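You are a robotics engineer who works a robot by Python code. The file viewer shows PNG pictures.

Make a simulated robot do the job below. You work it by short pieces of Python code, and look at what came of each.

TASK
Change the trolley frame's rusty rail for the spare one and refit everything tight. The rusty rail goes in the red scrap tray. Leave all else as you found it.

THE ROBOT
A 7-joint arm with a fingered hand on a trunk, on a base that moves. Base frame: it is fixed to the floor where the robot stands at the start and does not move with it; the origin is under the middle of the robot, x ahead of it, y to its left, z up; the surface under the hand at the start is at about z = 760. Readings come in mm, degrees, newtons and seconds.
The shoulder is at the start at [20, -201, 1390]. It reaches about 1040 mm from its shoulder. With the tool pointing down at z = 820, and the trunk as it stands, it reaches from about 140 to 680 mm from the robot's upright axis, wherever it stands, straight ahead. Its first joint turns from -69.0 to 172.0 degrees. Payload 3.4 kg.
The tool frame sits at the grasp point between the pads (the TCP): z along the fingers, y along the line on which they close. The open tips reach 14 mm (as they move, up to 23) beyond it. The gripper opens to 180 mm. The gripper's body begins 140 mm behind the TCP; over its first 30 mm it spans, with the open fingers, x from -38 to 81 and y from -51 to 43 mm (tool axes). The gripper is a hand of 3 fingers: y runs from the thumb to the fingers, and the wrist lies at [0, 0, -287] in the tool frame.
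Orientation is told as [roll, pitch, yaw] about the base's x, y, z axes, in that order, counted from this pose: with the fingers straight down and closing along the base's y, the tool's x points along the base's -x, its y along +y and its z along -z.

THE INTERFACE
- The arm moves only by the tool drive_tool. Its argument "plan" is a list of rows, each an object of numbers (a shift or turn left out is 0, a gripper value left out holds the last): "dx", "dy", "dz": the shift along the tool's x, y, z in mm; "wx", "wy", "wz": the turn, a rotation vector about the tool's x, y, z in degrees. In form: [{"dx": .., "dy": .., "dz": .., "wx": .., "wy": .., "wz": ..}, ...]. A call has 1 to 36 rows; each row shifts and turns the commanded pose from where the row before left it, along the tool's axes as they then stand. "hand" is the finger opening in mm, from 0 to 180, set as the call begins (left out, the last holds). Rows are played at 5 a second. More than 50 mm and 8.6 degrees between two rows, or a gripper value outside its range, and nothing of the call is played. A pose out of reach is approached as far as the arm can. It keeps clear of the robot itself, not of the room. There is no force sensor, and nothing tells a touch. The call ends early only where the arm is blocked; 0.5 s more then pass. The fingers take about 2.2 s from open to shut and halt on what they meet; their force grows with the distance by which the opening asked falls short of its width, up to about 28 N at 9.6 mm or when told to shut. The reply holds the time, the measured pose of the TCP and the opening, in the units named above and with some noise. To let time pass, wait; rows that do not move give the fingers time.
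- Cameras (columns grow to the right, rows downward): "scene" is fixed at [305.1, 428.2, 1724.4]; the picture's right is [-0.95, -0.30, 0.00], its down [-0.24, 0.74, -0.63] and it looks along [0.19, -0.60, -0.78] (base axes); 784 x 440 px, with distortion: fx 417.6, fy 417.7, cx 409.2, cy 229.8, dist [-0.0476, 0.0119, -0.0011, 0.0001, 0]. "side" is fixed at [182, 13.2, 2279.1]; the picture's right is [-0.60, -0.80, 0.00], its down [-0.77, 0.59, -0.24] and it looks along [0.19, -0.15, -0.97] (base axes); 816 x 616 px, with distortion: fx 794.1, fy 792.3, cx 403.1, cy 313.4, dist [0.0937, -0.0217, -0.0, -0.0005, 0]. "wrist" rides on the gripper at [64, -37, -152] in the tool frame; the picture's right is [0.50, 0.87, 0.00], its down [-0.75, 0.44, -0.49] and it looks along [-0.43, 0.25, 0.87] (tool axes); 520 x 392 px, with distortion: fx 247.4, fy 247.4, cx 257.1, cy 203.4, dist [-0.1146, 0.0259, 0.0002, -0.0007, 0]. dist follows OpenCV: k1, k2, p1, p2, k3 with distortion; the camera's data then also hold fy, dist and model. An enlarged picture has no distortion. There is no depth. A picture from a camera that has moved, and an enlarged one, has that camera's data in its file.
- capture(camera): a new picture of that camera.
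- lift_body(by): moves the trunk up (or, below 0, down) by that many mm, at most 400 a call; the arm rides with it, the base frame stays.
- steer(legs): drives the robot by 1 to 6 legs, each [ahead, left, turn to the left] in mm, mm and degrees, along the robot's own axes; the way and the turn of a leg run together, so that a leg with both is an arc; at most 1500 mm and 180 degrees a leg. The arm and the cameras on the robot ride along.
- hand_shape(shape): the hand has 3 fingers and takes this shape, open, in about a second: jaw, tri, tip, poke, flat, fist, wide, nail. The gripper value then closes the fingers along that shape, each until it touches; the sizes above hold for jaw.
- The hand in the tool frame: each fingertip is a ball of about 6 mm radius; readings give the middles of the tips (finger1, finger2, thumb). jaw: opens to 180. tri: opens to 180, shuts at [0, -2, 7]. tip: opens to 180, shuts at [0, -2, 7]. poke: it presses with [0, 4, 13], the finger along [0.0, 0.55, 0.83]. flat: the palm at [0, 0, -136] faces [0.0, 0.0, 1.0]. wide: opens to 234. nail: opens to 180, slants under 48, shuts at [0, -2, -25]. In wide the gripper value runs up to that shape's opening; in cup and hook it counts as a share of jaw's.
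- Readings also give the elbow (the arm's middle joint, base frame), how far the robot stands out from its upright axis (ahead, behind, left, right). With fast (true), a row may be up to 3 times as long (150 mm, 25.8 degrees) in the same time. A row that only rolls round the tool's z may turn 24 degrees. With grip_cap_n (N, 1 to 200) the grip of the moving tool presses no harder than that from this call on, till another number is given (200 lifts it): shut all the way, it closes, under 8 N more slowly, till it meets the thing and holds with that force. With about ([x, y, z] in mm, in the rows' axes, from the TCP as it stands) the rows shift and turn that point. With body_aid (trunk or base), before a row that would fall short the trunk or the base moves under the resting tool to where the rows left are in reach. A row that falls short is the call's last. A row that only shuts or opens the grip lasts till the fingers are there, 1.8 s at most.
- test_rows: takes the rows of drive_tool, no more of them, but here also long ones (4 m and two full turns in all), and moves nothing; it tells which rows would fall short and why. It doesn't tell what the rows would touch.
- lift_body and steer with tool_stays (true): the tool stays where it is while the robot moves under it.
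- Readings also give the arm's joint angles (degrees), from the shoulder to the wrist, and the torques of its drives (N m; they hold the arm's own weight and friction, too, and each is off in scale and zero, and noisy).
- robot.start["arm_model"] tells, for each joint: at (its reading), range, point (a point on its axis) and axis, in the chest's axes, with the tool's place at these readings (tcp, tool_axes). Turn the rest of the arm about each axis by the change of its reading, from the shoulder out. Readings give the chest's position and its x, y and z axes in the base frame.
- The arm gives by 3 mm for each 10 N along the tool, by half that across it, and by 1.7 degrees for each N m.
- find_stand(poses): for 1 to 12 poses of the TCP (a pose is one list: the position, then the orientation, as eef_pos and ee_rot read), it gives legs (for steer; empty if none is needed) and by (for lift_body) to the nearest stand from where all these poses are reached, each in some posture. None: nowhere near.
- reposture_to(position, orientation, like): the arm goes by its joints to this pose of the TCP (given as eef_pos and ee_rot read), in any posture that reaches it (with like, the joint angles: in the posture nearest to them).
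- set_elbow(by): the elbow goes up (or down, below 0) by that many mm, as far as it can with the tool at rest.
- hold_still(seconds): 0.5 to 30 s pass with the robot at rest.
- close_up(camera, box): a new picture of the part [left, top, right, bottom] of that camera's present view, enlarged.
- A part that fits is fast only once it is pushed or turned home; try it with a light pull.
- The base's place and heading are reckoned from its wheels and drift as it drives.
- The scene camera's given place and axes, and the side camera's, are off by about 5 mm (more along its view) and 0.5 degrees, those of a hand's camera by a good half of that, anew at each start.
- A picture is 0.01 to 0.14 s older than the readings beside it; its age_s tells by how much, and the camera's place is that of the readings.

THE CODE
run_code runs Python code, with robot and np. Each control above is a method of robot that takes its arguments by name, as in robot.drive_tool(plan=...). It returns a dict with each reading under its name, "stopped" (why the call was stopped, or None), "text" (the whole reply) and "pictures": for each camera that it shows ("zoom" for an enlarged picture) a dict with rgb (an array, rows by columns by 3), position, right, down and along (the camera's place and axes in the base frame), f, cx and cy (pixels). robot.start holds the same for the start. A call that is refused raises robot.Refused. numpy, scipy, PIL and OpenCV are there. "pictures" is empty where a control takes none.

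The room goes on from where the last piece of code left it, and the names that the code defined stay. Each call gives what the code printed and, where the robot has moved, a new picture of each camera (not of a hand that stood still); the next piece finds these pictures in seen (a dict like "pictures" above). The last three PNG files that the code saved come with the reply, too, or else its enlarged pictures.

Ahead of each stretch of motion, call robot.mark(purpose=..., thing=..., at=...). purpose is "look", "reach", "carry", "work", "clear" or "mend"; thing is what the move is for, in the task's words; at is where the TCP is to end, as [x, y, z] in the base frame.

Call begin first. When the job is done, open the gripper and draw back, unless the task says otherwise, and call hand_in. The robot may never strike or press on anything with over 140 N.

Request:
begin()

```text
The code runs in /workdir/runs/start0.
time: 0.0
eef_pos: [331.8, -533.3, 1203.6]
ee_rot: [0.0, 0.0, 0.0]
gripper_width: 179.8
shape: jaw
fingertips: [[83.2, 47.5, 6.8], [-83.3, 47.7, 7.0], [0.2, -95.7, 7.7]]
joint angles: [63.4, 103.4, -49.8, 125.0, 102.7, -98.2, -65.4]
joint torques: [2.39, 12.04, 9.68, -2.53, -1.01, -0.11, -0.03]
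elbow: [-29.9, -578.4, 1439.1]
trunk travel left (down, up): [-496.0, 47.0]
robot x, y, heading: [-0.5, -0.7, -0.3]
stands out: [424.0, 258.0, 239.0, 664.0]
chest position: [2.4, -8.4, 1389.6]
chest axes: [[1.0, 0.0, -0.0023], [0.0, 1.0, 0.0063], [0.0023, -0.0063, 1.0]]
at 0 s; pictures: scene, wrist, side
```

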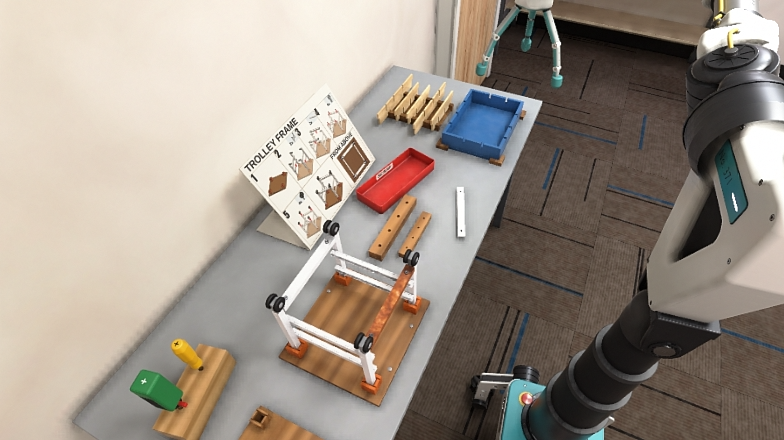

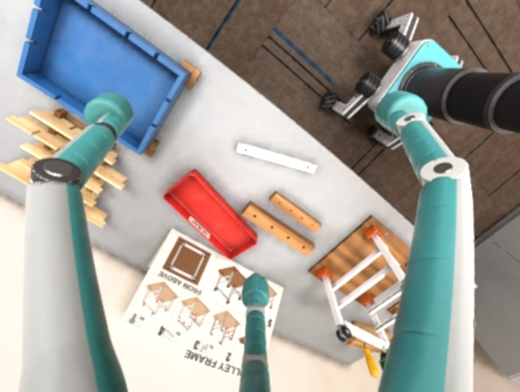

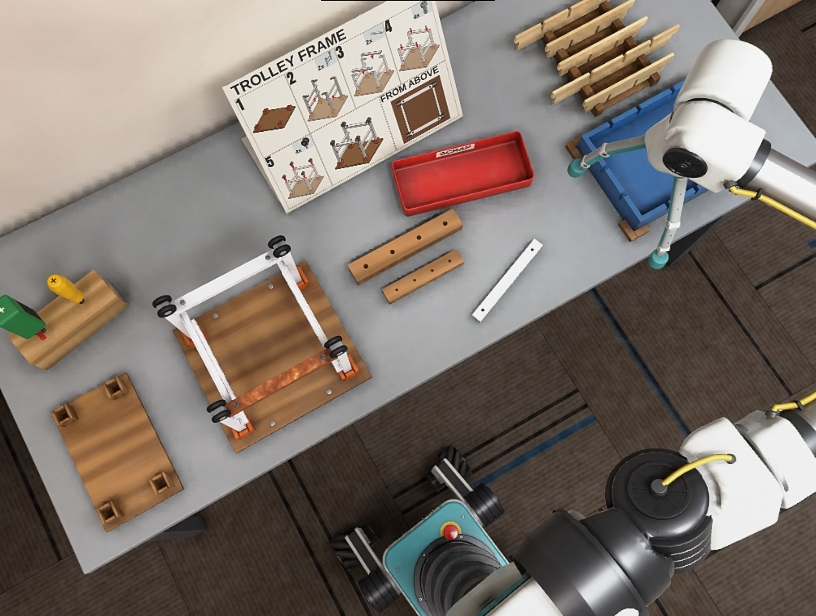

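```python
from PIL import Image
print(robot.start.keys())
print(robot.start['arm_model'])
def sv(r,name,cam='zoom'):
    p=r['pictures'][cam]; Image.fromarray(p['rgb']).save(name); return p
r=robot.close_up(camera='side',box=[215,0,475,215]); print(r['text']); pz=sv(r,'card.png'); print({k:v for k,v in pz.items() if k!='rgb'}, pz['rgb'].shape)
r=robot.close_up(camera='side',box=[140,220,390,460]); sv(r,'fr_side.png')
r=robot.close_up(camera='scene',box=[250,210,450,410]); sv(r,'fr_scene.png')
```

```text
dict_keys(['stopped', 'text', 'time', 'eef_pos', 'ee_rot', 'gripper_width', 'shape', 'fingertips', 'joint angles', 'joint torques', 'elbow', 'trunk travel left (down, up)', 'robot x, y, heading', 'stands out', 'chest position', 'chest axes', 'pictures', 'arm_model'])
{'at': [63.4, 103.37, -49.79, 125.04, 102.74, -98.18, -65.39], 'range': [[-66.0, 170.0], [-23.0, 147.0], [-147.0, 147.0], [2.0, 144.0], [-164.0, 164.0], [-115.0, 115.0], [-172.0, 172.0]], 'point': [[18.7, -117.3, 1.3], [18.7, -192.3, 1.8], [-5.2, -304.5, 14.4], [-30.3, -572.0, 51.8], [84.1, -553.6, 75.0], [328.9, -513.7, 109.5], [329.1, -514.4, 54.5]], 'axis': [[0.0, -1.0, 0.0063], [-0.447, -0.0056, -0.8945], [-0.2069, -0.9722, 0.1094], [-0.2205, 0.1553, 0.9629], [0.8992, 0.4149, 0.139], [0.4173, -0.9087, 0.0131], [0.0025, -0.0133, -0.9999]], 'slides': [False, False, False, False, False, False, False], 'tcp': [329.7, -517.5, -177.7], 'tool_axes': [[-1.0, -0.001, -0.0025], [-0.001, 0.9999, -0.0133], [0.0025, -0.0133, -0.9999]]}
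2.89 times; it has an f, cx and cy of its own
{'position': array([ 182. ,   13.2, 2279.1]), 'right': array([-0.6036, -0.7973,  0.    ]), 'down': array([-0.7732,  0.5854, -0.2439]), 'along': array([ 0.1945, -0.1472, -0.9698]), 'f': 2296.8, 'cx': 574.2, 'cy': 895.2, 'age_s': 0.015} (612, 816, 3)
at 0 s; pictures: card.png, fr_side.png, fr_scene.png
```

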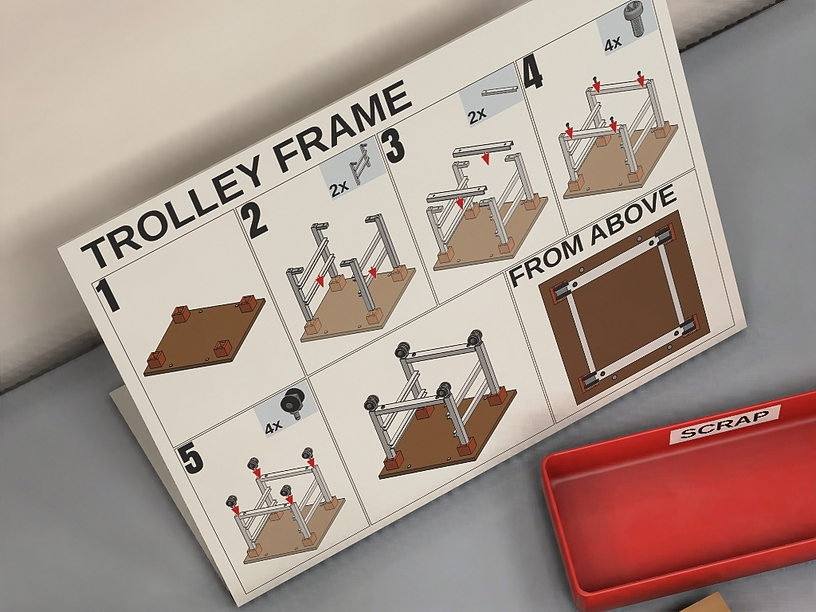

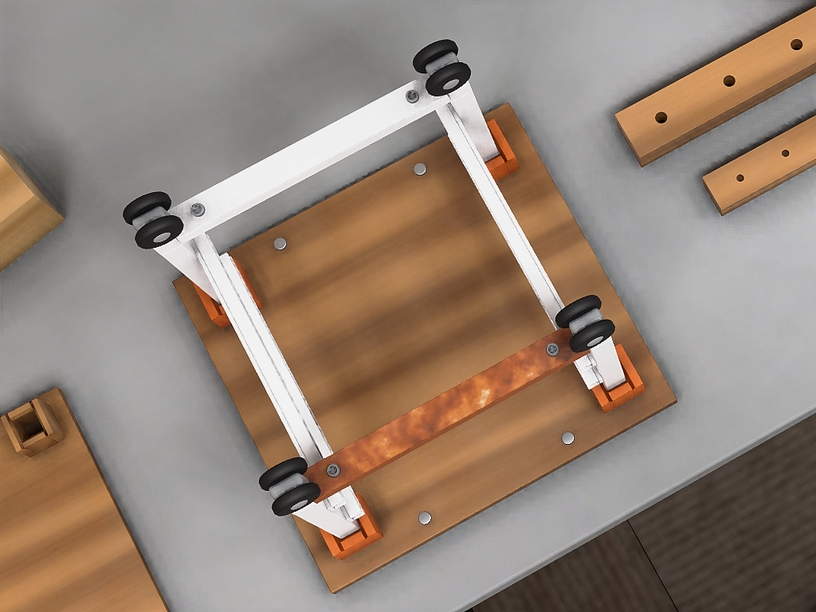

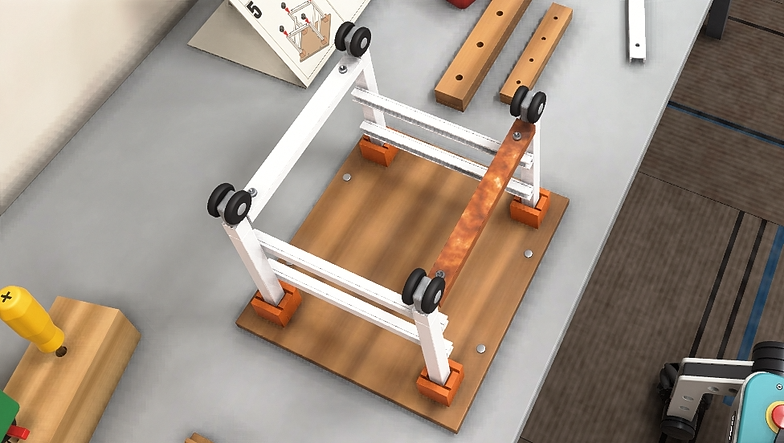

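```python
def zoom(cam,box,name,scale=1):
    r=robot.close_up(camera=cam,box=box); p=r['pictures']['zoom']
    im=Image.fromarray(p['rgb'])
    if scale!=1: im=im.resize((int(im.width*scale),int(im.height*scale)),Image.LANCZOS)
    im.save(name); return p
zoom('side',[340,0,470,100],'a.png',1.5)
zoom('side',[260,100,400,205],'b.png',1.5)
zoom('side',[280,30,400,130],'c.png',1.5)
```

```text
at 0 s; pictures: a.png, b.png, c.png
```

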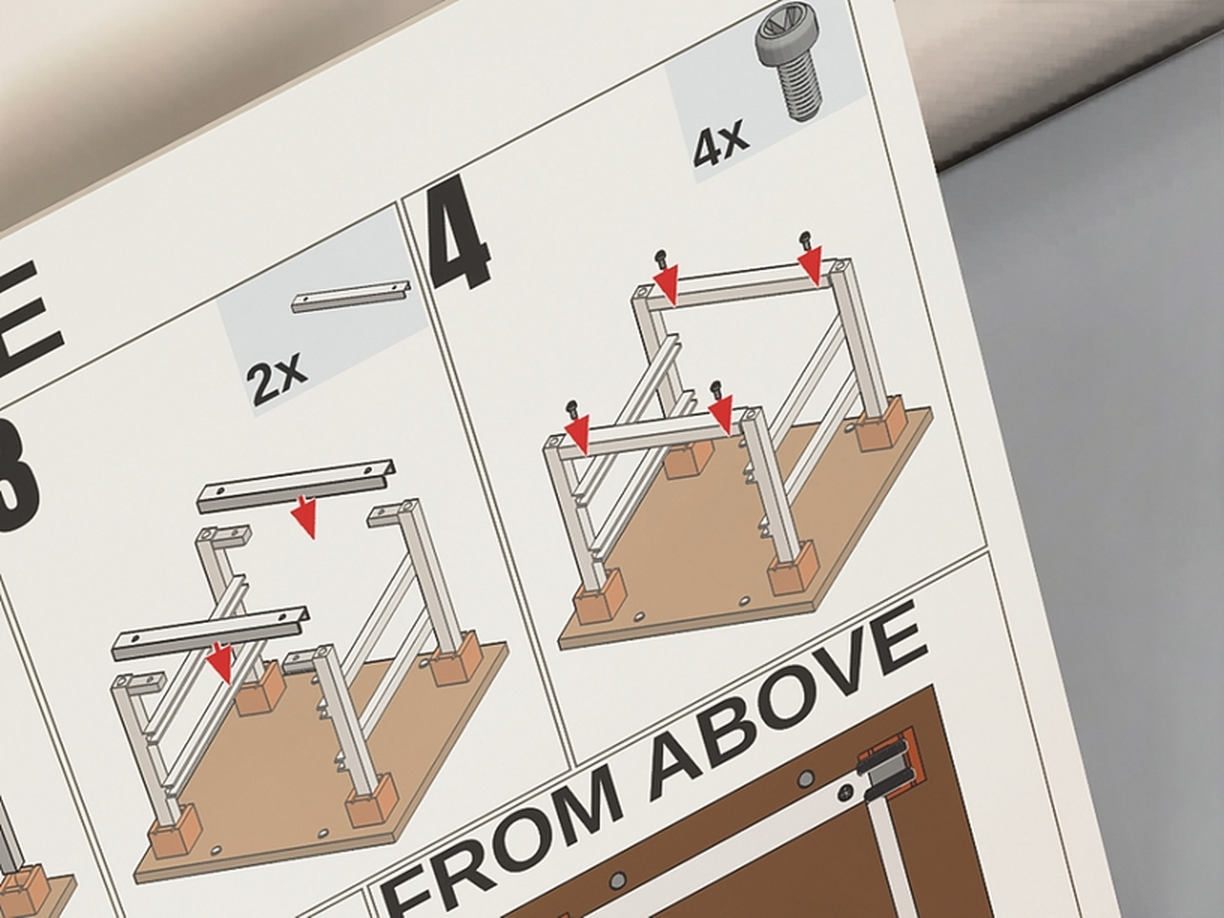

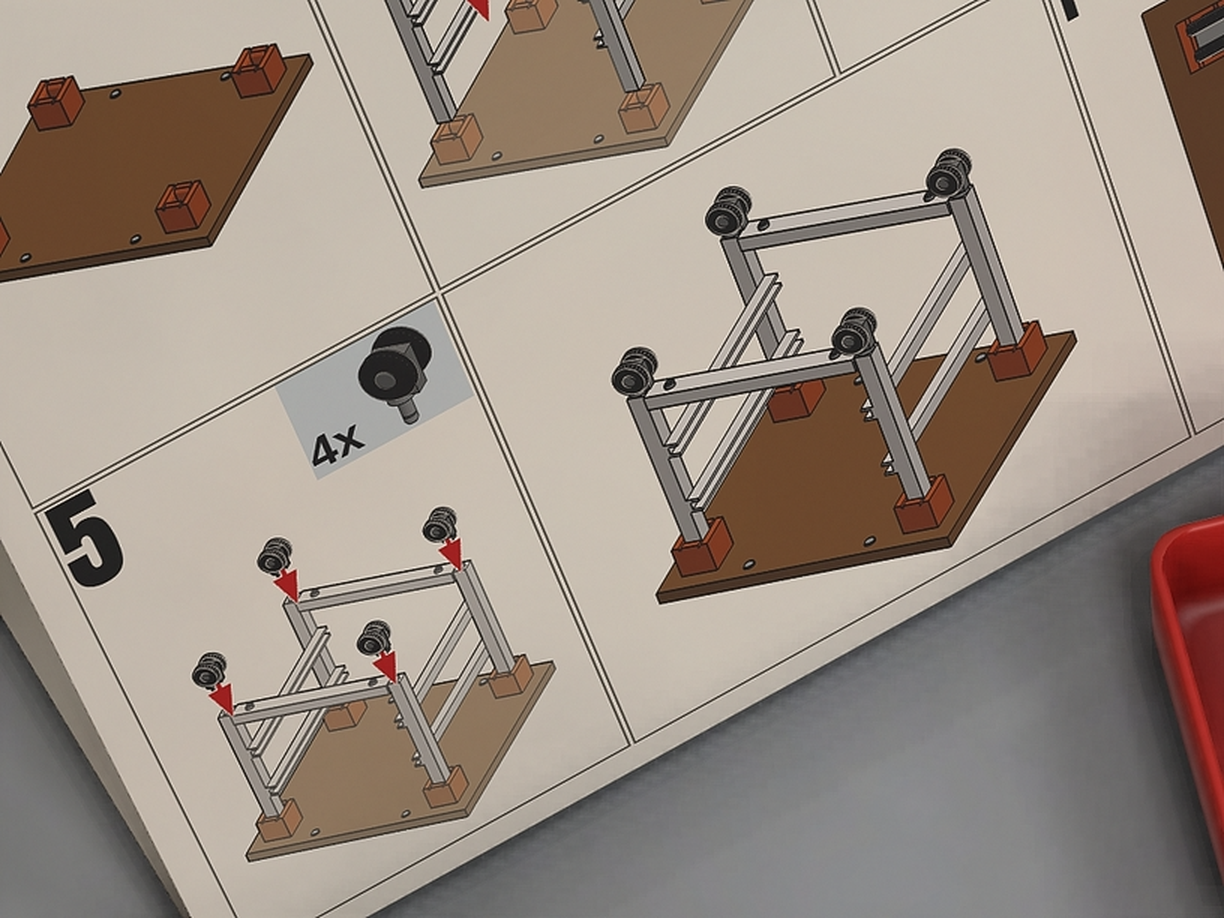

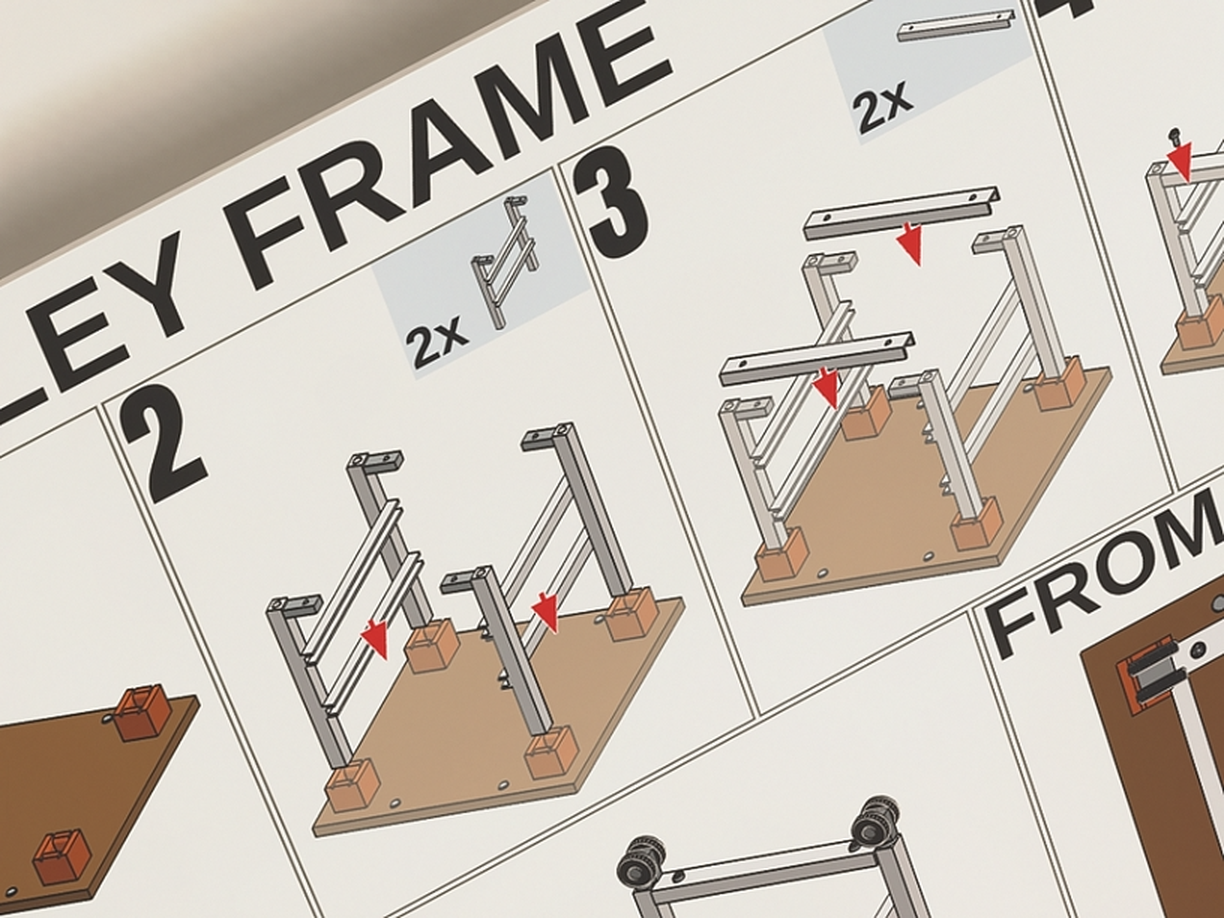

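```python
zoom('side',[0,255,140,375],'a.png',1.3)
zoom('scene',[115,325,255,440],'b.png',1.3)
zoom('scene',[335,240,445,370],'c.png',1.5)
```

```text
at 0 s; pictures: a.png, b.png, c.png
```

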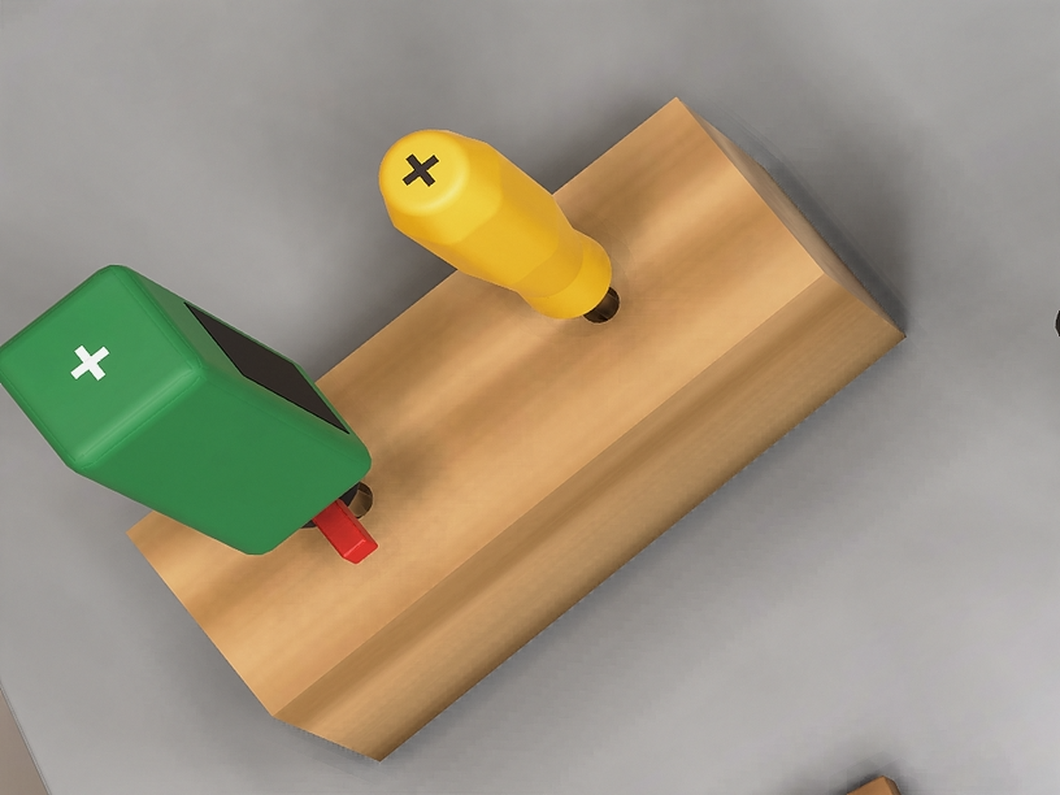

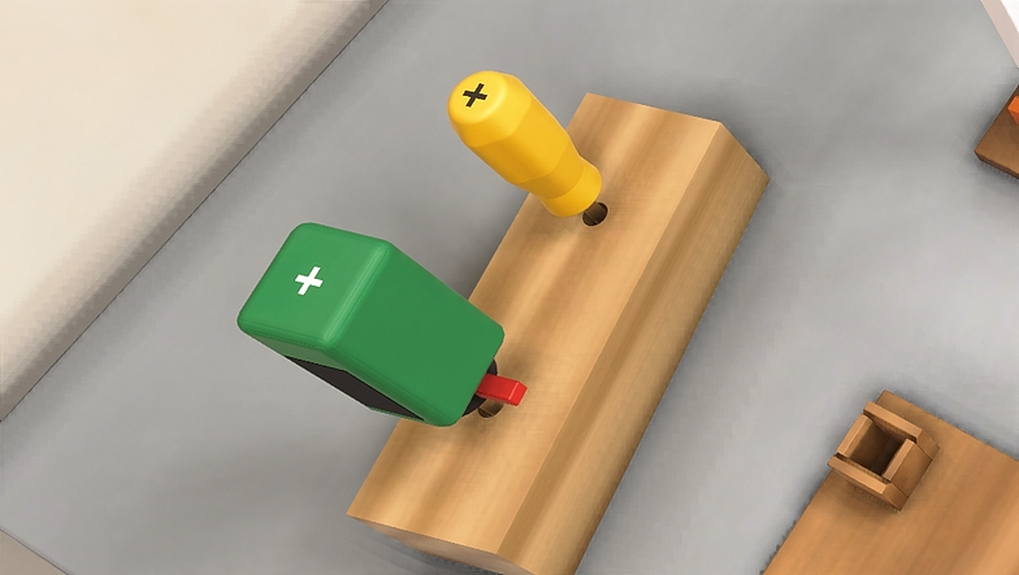

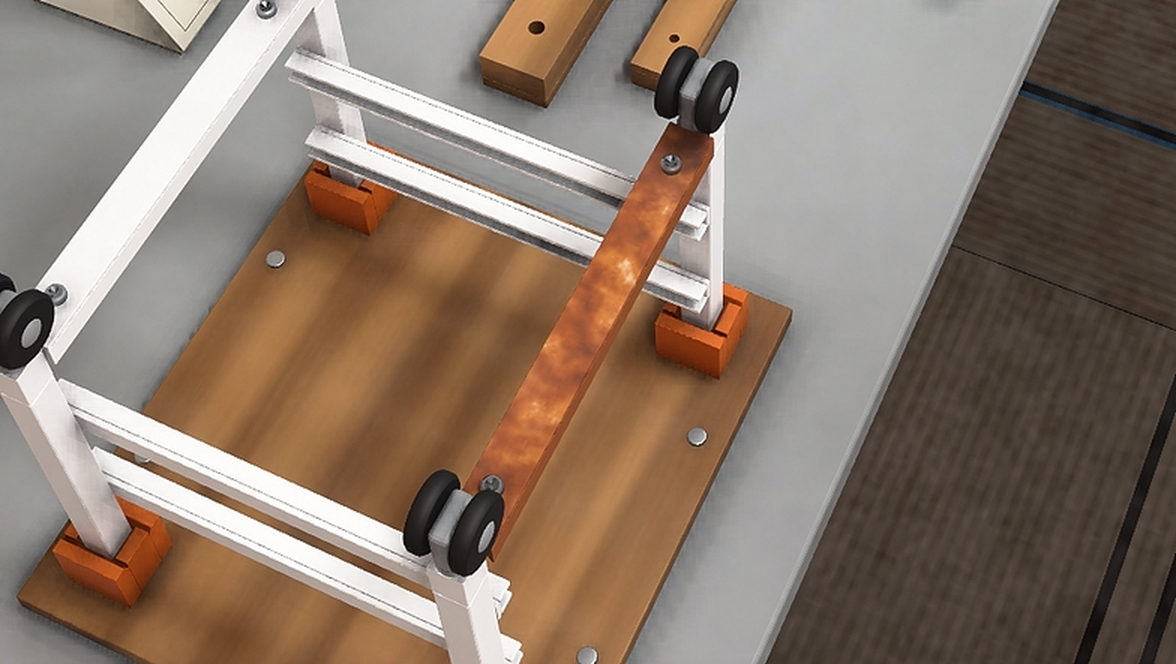

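```python
zoom('side',[340,195,560,330],'a.png',1.3)
zoom('side',[295,325,375,385],'b.png',1.3)
zoom('side',[190,380,270,440],'c.png',1.3)
```

```text
at 0 s; pictures: a.png, b.png, c.png
```

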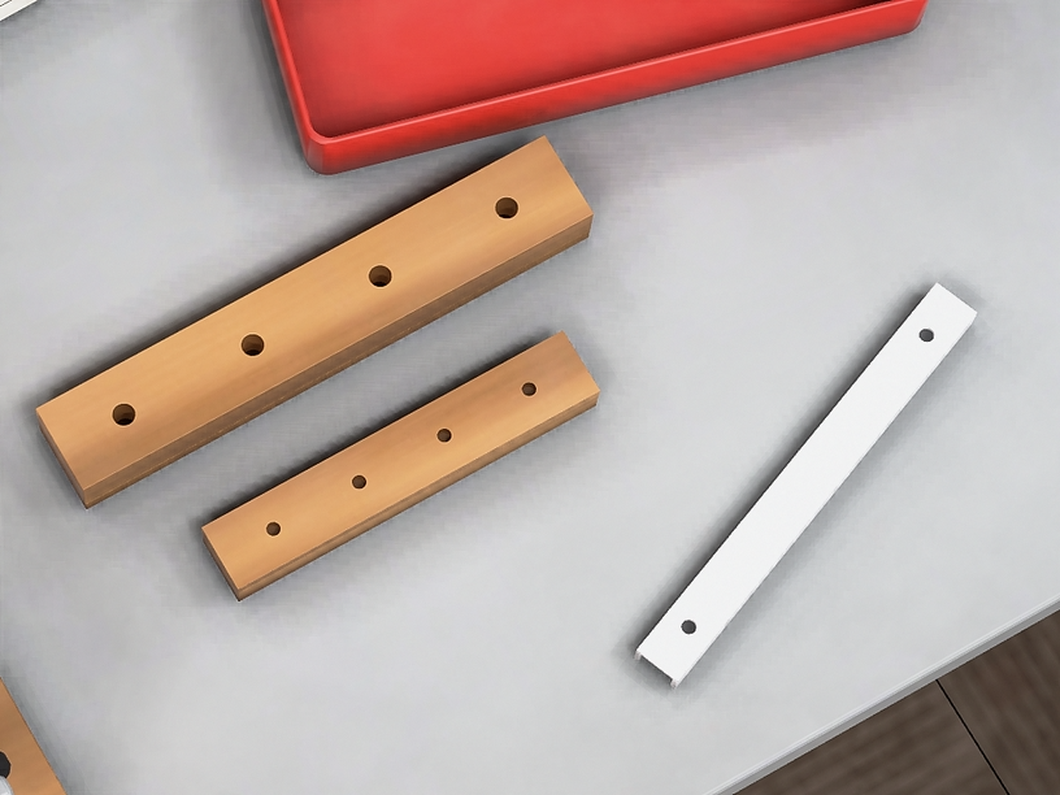

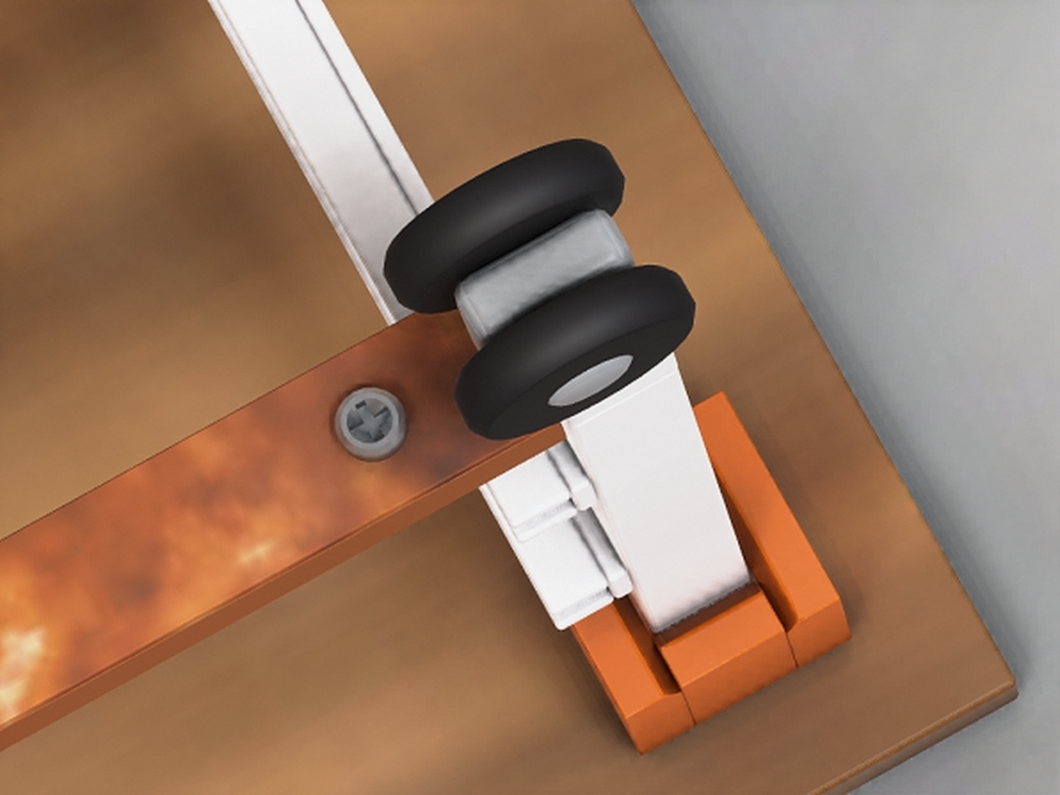

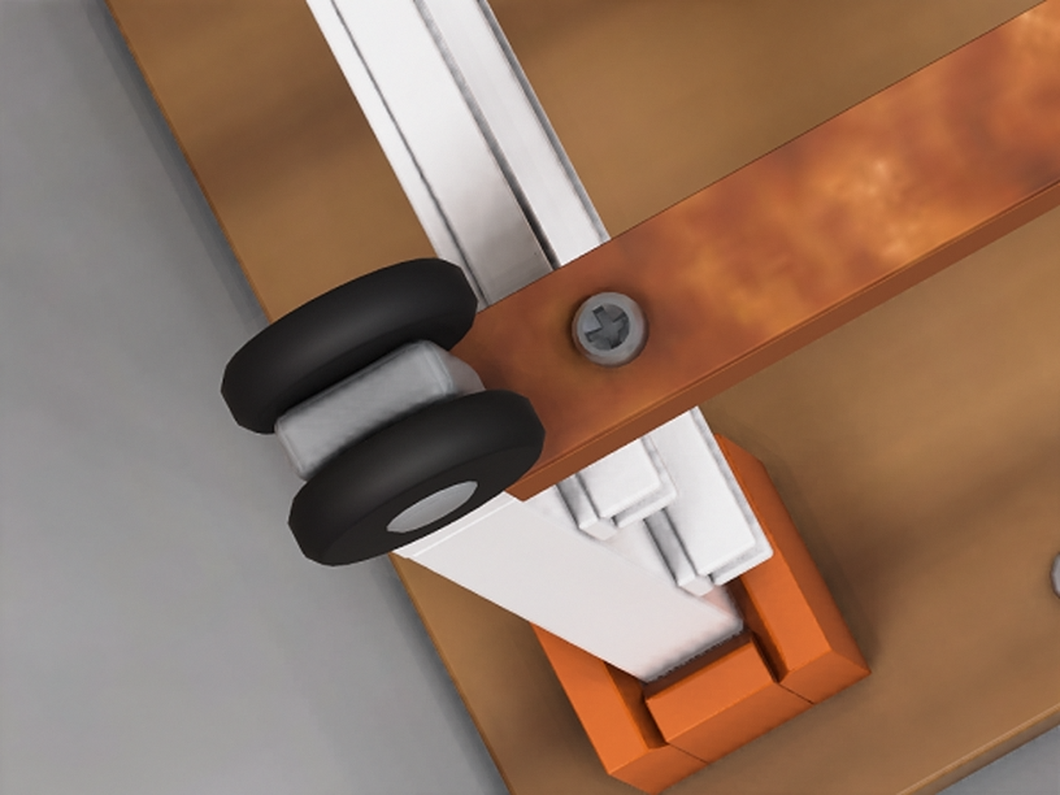

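```python
zoom('scene',[355,180,495,260],'a.png',1.5)
zoom('scene',[385,243,445,283],'b.png',1.5)
zoom('scene',[340,320,400,360],'c.png',1.5)
```

```text
at 0 s; pictures: a.png, b.png, c.png
```

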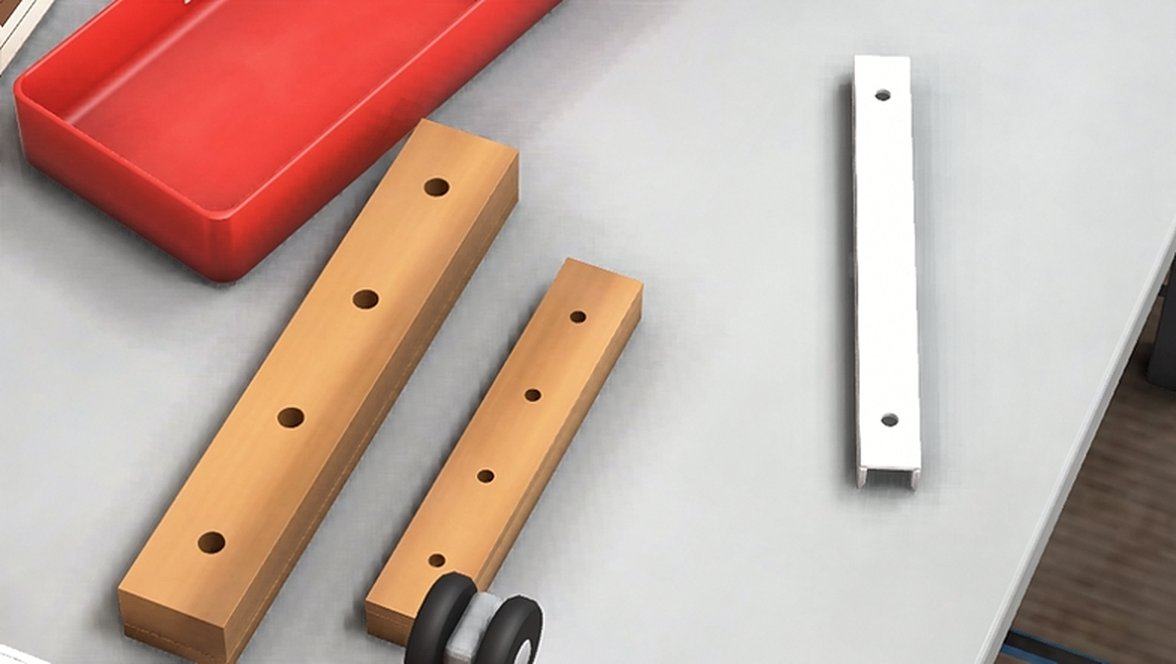

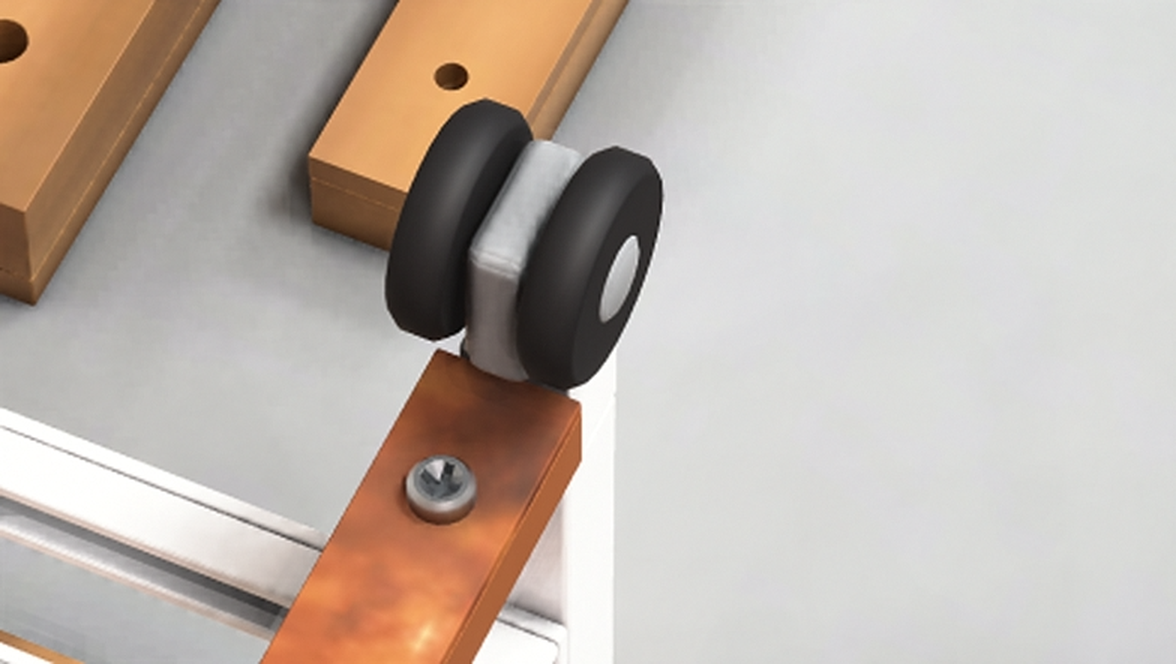

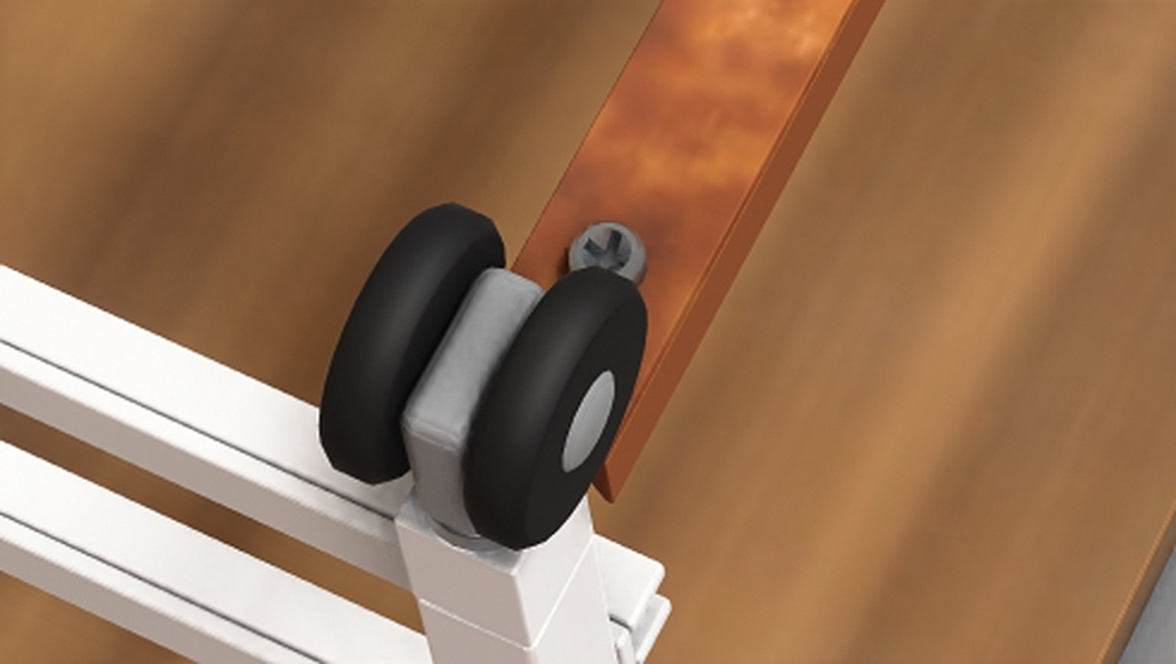

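```python
import cv2, json
from scipy.spatial.transform import Rotation as Rot
np.set_printoptions(precision=2,suppress=True,linewidth=160)
Z={}
def zoom(cam,box,name,scale=1,save=True):
    r=robot.close_up(camera=cam,box=[float(b) for b in box]); p=dict(r['pictures']['zoom'])
    im=Image.fromarray(p['rgb'])
    if scale!=1:
        im=im.resize((int(round(im.width*scale)),int(round(im.height*scale))),Image.LANCZOS)
        p['f']=p['f']*scale; p['cx']=(p['cx']+.5)*scale-.5; p['cy']=(p['cy']+.5)*scale-.5; p['rgb']=np.array(im)
    p['cam']=cam; p['eef_pos']=r.get('eef_pos'); p['ee_rot']=r.get('ee_rot')
    if save: im.save(name+'.png')
    Z[name]=p; return p
def ray(p,uv):
    u,v=uv
    if p.get('dist') is not None:
        K=np.array([[p['f'],0,p['cx']],[0,p.get('fy',p['f']),p['cy']],[0,0,1]])
        x,y=cv2.undistortPointsIter(np.array([[[u,v]]],float),K,np.array(p['dist'],float),None,None,(3,50,1e-9))[0,0]
    else: x,y=(u-p['cx'])/p['f'],(v-p['cy'])/p['f']
    d=np.array(p['right'])*x+np.array(p['down'])*y+np.array(p['along'])
    return np.array(p['position'],float),d/np.linalg.norm(d)
def proj(p,X):
    d=np.array(X,float)-p['position']; z=d@p['along']; x=d@p['right']/z; y=d@p['down']/z
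    if p.get('dist') is not None:
        k1,k2,p1,p2,k3=p['dist']; r2=x*x+y*y; s=1+k1*r2+k2*r2*r2+k3*r2**3
        x,y=x*s+2*p1*x*y+p2*(r2+2*x*x),y*s+p1*(r2+2*y*y)+2*p2*x*y
    return np.array([p['f']*x+p['cx'],p.get('fy',p['f'])*y+p['cy']]).T
def tri(*obs):
    A=np.zeros((3,3));b=np.zeros(3);rs=[ray(p,uv) for p,uv in obs]
    for o,d in rs:
        M=np.eye(3)-np.outer(d,d);A+=M;b+=M@o
    X=np.linalg.solve(A,b)
    return X,[round(float(np.linalg.norm(np.cross(X-o,d))),2) for o,d in rs]
def onz(p,uv,z):
    o,d=ray(p,uv); return o+d*(z-o[2])/d[2]
S=robot.start['pictures']
for k in S: print(k,{a:b for a,b in S[k].items() if a!='rgb'})
sd1=zoom('side',[340,195,560,330],'sd1',1.3,False); sc1=zoom('scene',[355,180,495,260],'sc1',1.5,False)
sd2=zoom('side',[295,325,375,385],'sd2',1.3,False); sc2=zoom('scene',[385,243,445,283],'sc2',1.5,False)
sd3=zoom('side',[190,380,270,440],'sd3',1.3,False); sc3=zoom('scene',[340,320,400,360],'sc3',1.5,False)
sd4=zoom('side',[0,255,140,375],'sd4',1.3,False); sc4=zoom('scene',[115,325,255,440],'sc4',1.3,False)
sd5=zoom('side',[140,220,390,460],'sd5',1,False); sc5=zoom('scene',[335,240,445,370],'sc5',1.5,False)
pts={'cb1':(sd1,(123,414),sc1,(211,542)),'cb2':(sd1,(252,345),sc1,(290,417)),'cb3':(sd1,(380,276),sc1,(365,298)),'cb4':(sd1,(506,208),sc1,(436,187)),
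'sb1':(sd1,(273,529),sc1,(436,560)),'sb2':(sd1,(359,482),sc1,(485,476)),'sb3':(sd1,(444,435),sc1,(532,395)),'sb4':(sd1,(529,389),sc1,(578,316)),
'sp1':(sd1,(688,627),sc1,(889,420)),'sp2':(sd1,(926,335),sc1,(882,95)),
'spfoot':(sd1,(674,687),sc1,(915,490)),
'scR':(sd2,(369,418),sc2,(440,477)),'scL':(sd3,(606,325),sc3,(606,246)),
'hubR':(sd2,(591,381),sc2,(620,279)),'hubL':(sd3,(432,506),sc3,(589,421)),
'ytop':(sd4,(420,170),sc4,(474,96)),'gtop':(sd4,(90,362),sc4,(308,280)),'yhole':(sd4,(601,304),sc4,(595,214)),
'blkc':(sd4,(677,97),sc4,(588,93)),'blkc2':(sd4,(823,273),sc4,(721,123)),'blkfoot':(sd4,(906,337),sc4,(770,178)),'blkc3':(sd4,(127,533),sc4,(346,516)),
'red':(sd4,(364,545),sc4,(521,388)),
'bolt1':(sd5,(568,438),sc5,(697,436)),'bolt2':(sd5,(419,169),sc5,(275,259)),'bolt3':(sd5,(424,518),sc5,(587,655)),
'scFR':(sd5,(412,95),sc5,(265,6)),'scFL':(sd5,(197,209),sc5,(55,292))}
P0={}
for k,(a,ua,b,ub) in pts.items():
    X,e=tri((a,ua),(b,ub));P0[k]=X;print(k,X,e)
```

```text
scene {'position': array([ 305.1,  428.2, 1724.4]), 'right': array([-0.95, -0.3 ,  0.  ]), 'down': array([-0.24,  0.74, -0.63]), 'along': array([ 0.19, -0.6 , -0.78]), 'f': 417.6, 'cx': 409.2, 'cy': 229.8, 'fy': 417.7, 'dist': array([-0.05,  0.01, -0.  ,  0.  ,  0.  ]), 'model': 'radial', 'age_s': 0.033}
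wrist {'position': array([ 267.3, -568.6, 1355.6]), 'right': array([-0.5 ,  0.87,  0.  ]), 'down': array([0.75, 0.44, 0.49]), 'along': array([ 0.43,  0.25, -0.87]), 'f': 247.4, 'cx': 257.1, 'cy': 203.4, 'fy': 247.4, 'dist': array([-0.11,  0.03,  0.  , -0.  ,  0.  ]), 'model': 'radial', 'age_s': 0.032}
side {'position': array([ 182. ,   13.2, 2279.1]), 'right': array([-0.6, -0.8,  0. ]), 'down': array([-0.77,  0.59, -0.24]), 'along': array([ 0.19, -0.15, -0.97]), 'f': 794.1, 'cx': 403.1, 'cy': 313.4, 'fy': 792.3, 'dist': array([ 0.09, -0.02, -0.  , -0.  ,  0.  ]), 'model': 'radial', 'age_s': 0.015}
cb1 [ 597.02 -210.36  801.61] [1.59, 1.59]
cb2 [ 589.6  -269.45  801.04] [1.19, 1.19]
cb3 [ 582.14 -328.73  800.9 ] [0.86, 0.86]
cb4 [ 574.74 -387.8   800.21] [0.7, 0.7]
sb1 [ 524.14 -230.54  795.3 ] [1.05, 1.05]
sb2 [ 519.25 -270.14  794.55] [0.9, 0.9]
sb3 [ 514.45 -309.65  794.07] [0.82, 0.82]
sb4 [ 509.2  -348.96  794.47] [0.62, 0.62]
sp1 [ 393.27 -339.18  790.75] [0.21, 0.21]
sp2 [ 431.74 -494.04  788.5 ] [0.24, 0.24]
spfoot [ 378.9  -322.26  777.63] [0.35, 0.35]
scR [460.73 -32.62 988.5 ] [1.38, 1.38]
scL [479.83 124.95 991.93] [2.12, 2.12]
hubR [ 444.29  -56.47 1006.64] [1.16, 1.16]
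hubL [ 470.    152.32 1010.24] [2.24, 2.24]
ytop [847.58 250.42 958.94] [4.6, 4.6]
gtop [838.63 336.38 989.43] [4.92, 4.92]
yhole [844.57 252.5  837.52] [4.75, 4.75]
blkc [884.78 203.62 834.77] [4.89, 4.89]
blkc2 [814.06 198.06 838.77] [4.7, 4.7]
blkfoot [812.27 197.81 772.85] [4.44, 4.44]
blkc3 [868.3  392.03 834.58] [5.64, 5.64]
red [805.9  331.64 878.18] [5.57, 5.57]
bolt1 [441.28  -9.56 793.76] [1.46, 1.46]
bolt2 [678.2  -40.48 787.01] [2.75, 2.75]
bolt3 [455.52 108.42 799.66] [1.93, 1.93]
scFR [658.84 -59.27 982.54] [2.09, 2.09]
scFL [677.71  98.99 984.55] [3.16, 3.16]
at 0 s; pictures: 024_zoom.png, 025_zoom.png, 026_zoom.png
```

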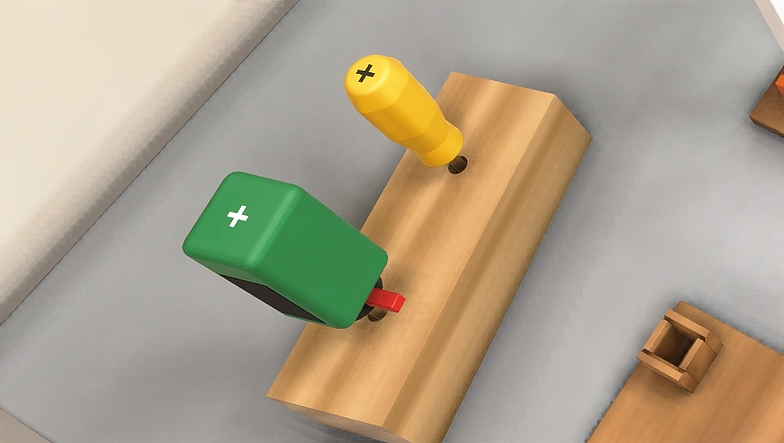

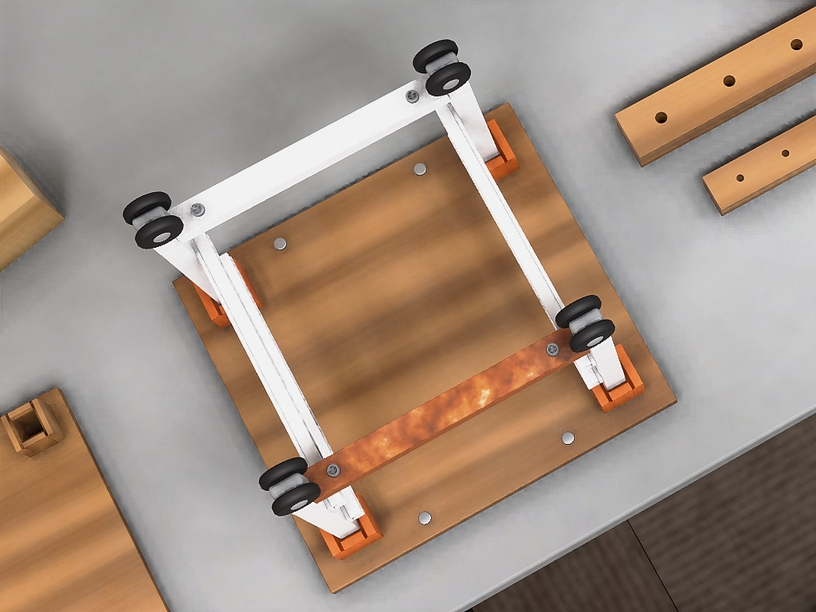

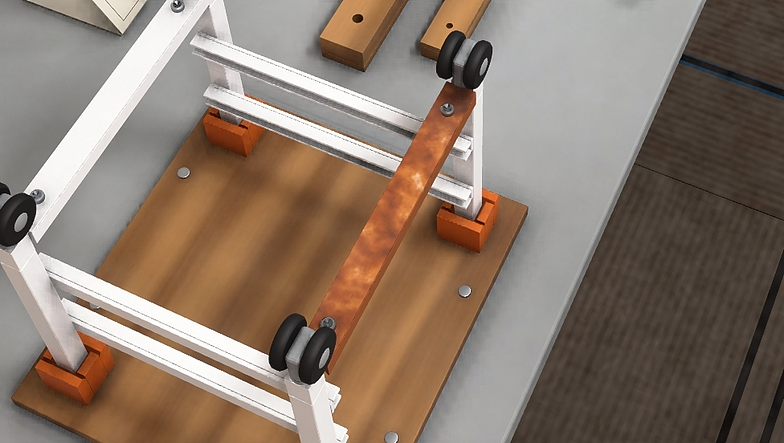

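```python
zoom('side',[5,312,65,357],'a',1.3)
zoom('scene',[150,385,210,420],'b',1.3)
zoom('wrist',[300,200,460,392],'c',1.6)
```

```text
at 0 s; pictures: a.png, b.png, c.png
```

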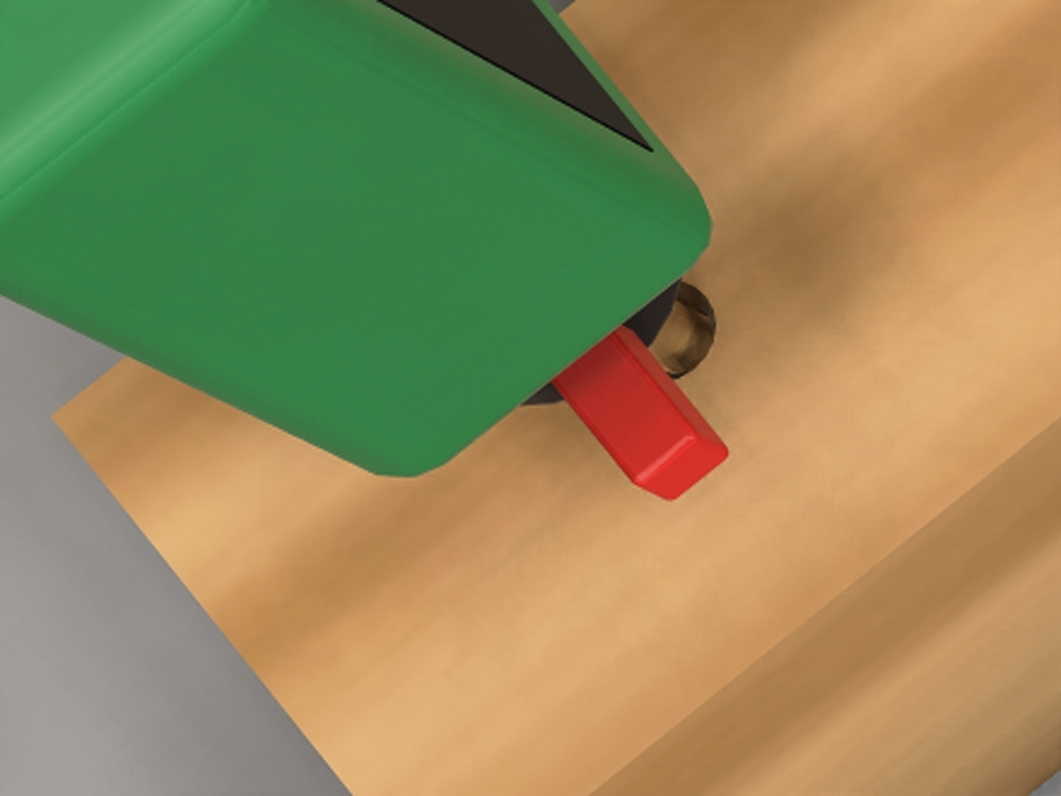

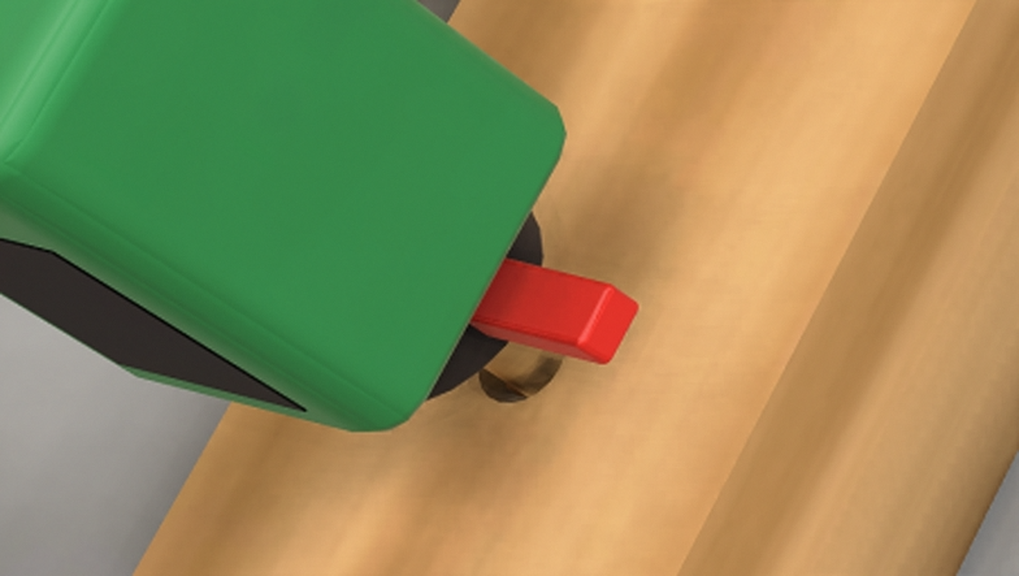

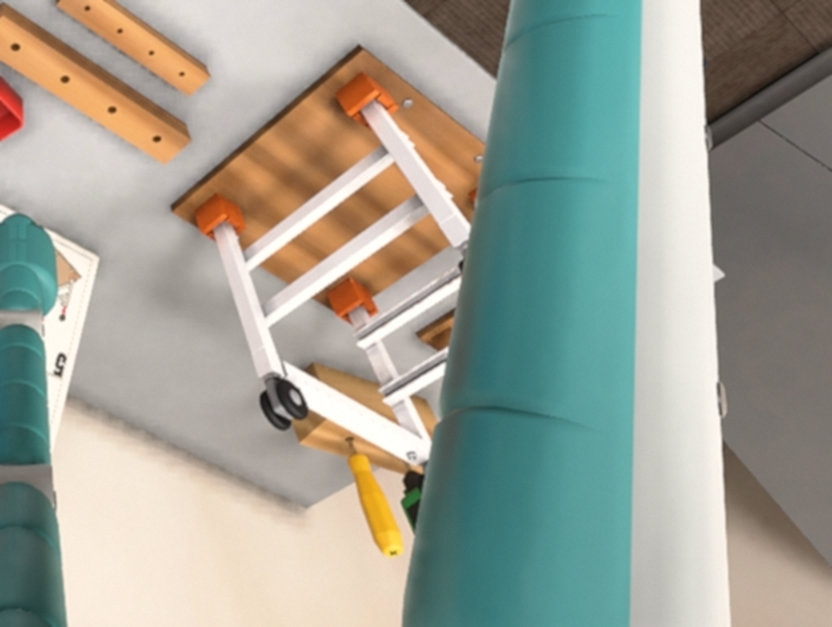

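```python
w1=zoom('wrist',[215,130,375,265],'w1',2.2)
w2=zoom('side',[555,120,715,280],'sdh',1.3)
w3=zoom('scene',[460,0,600,100],'sch',1.4)
print(w1['rgb'].shape)
```

```text
(862, 1144, 3)
at 0 s; pictures: w1.png, sdh.png, sch.png
```

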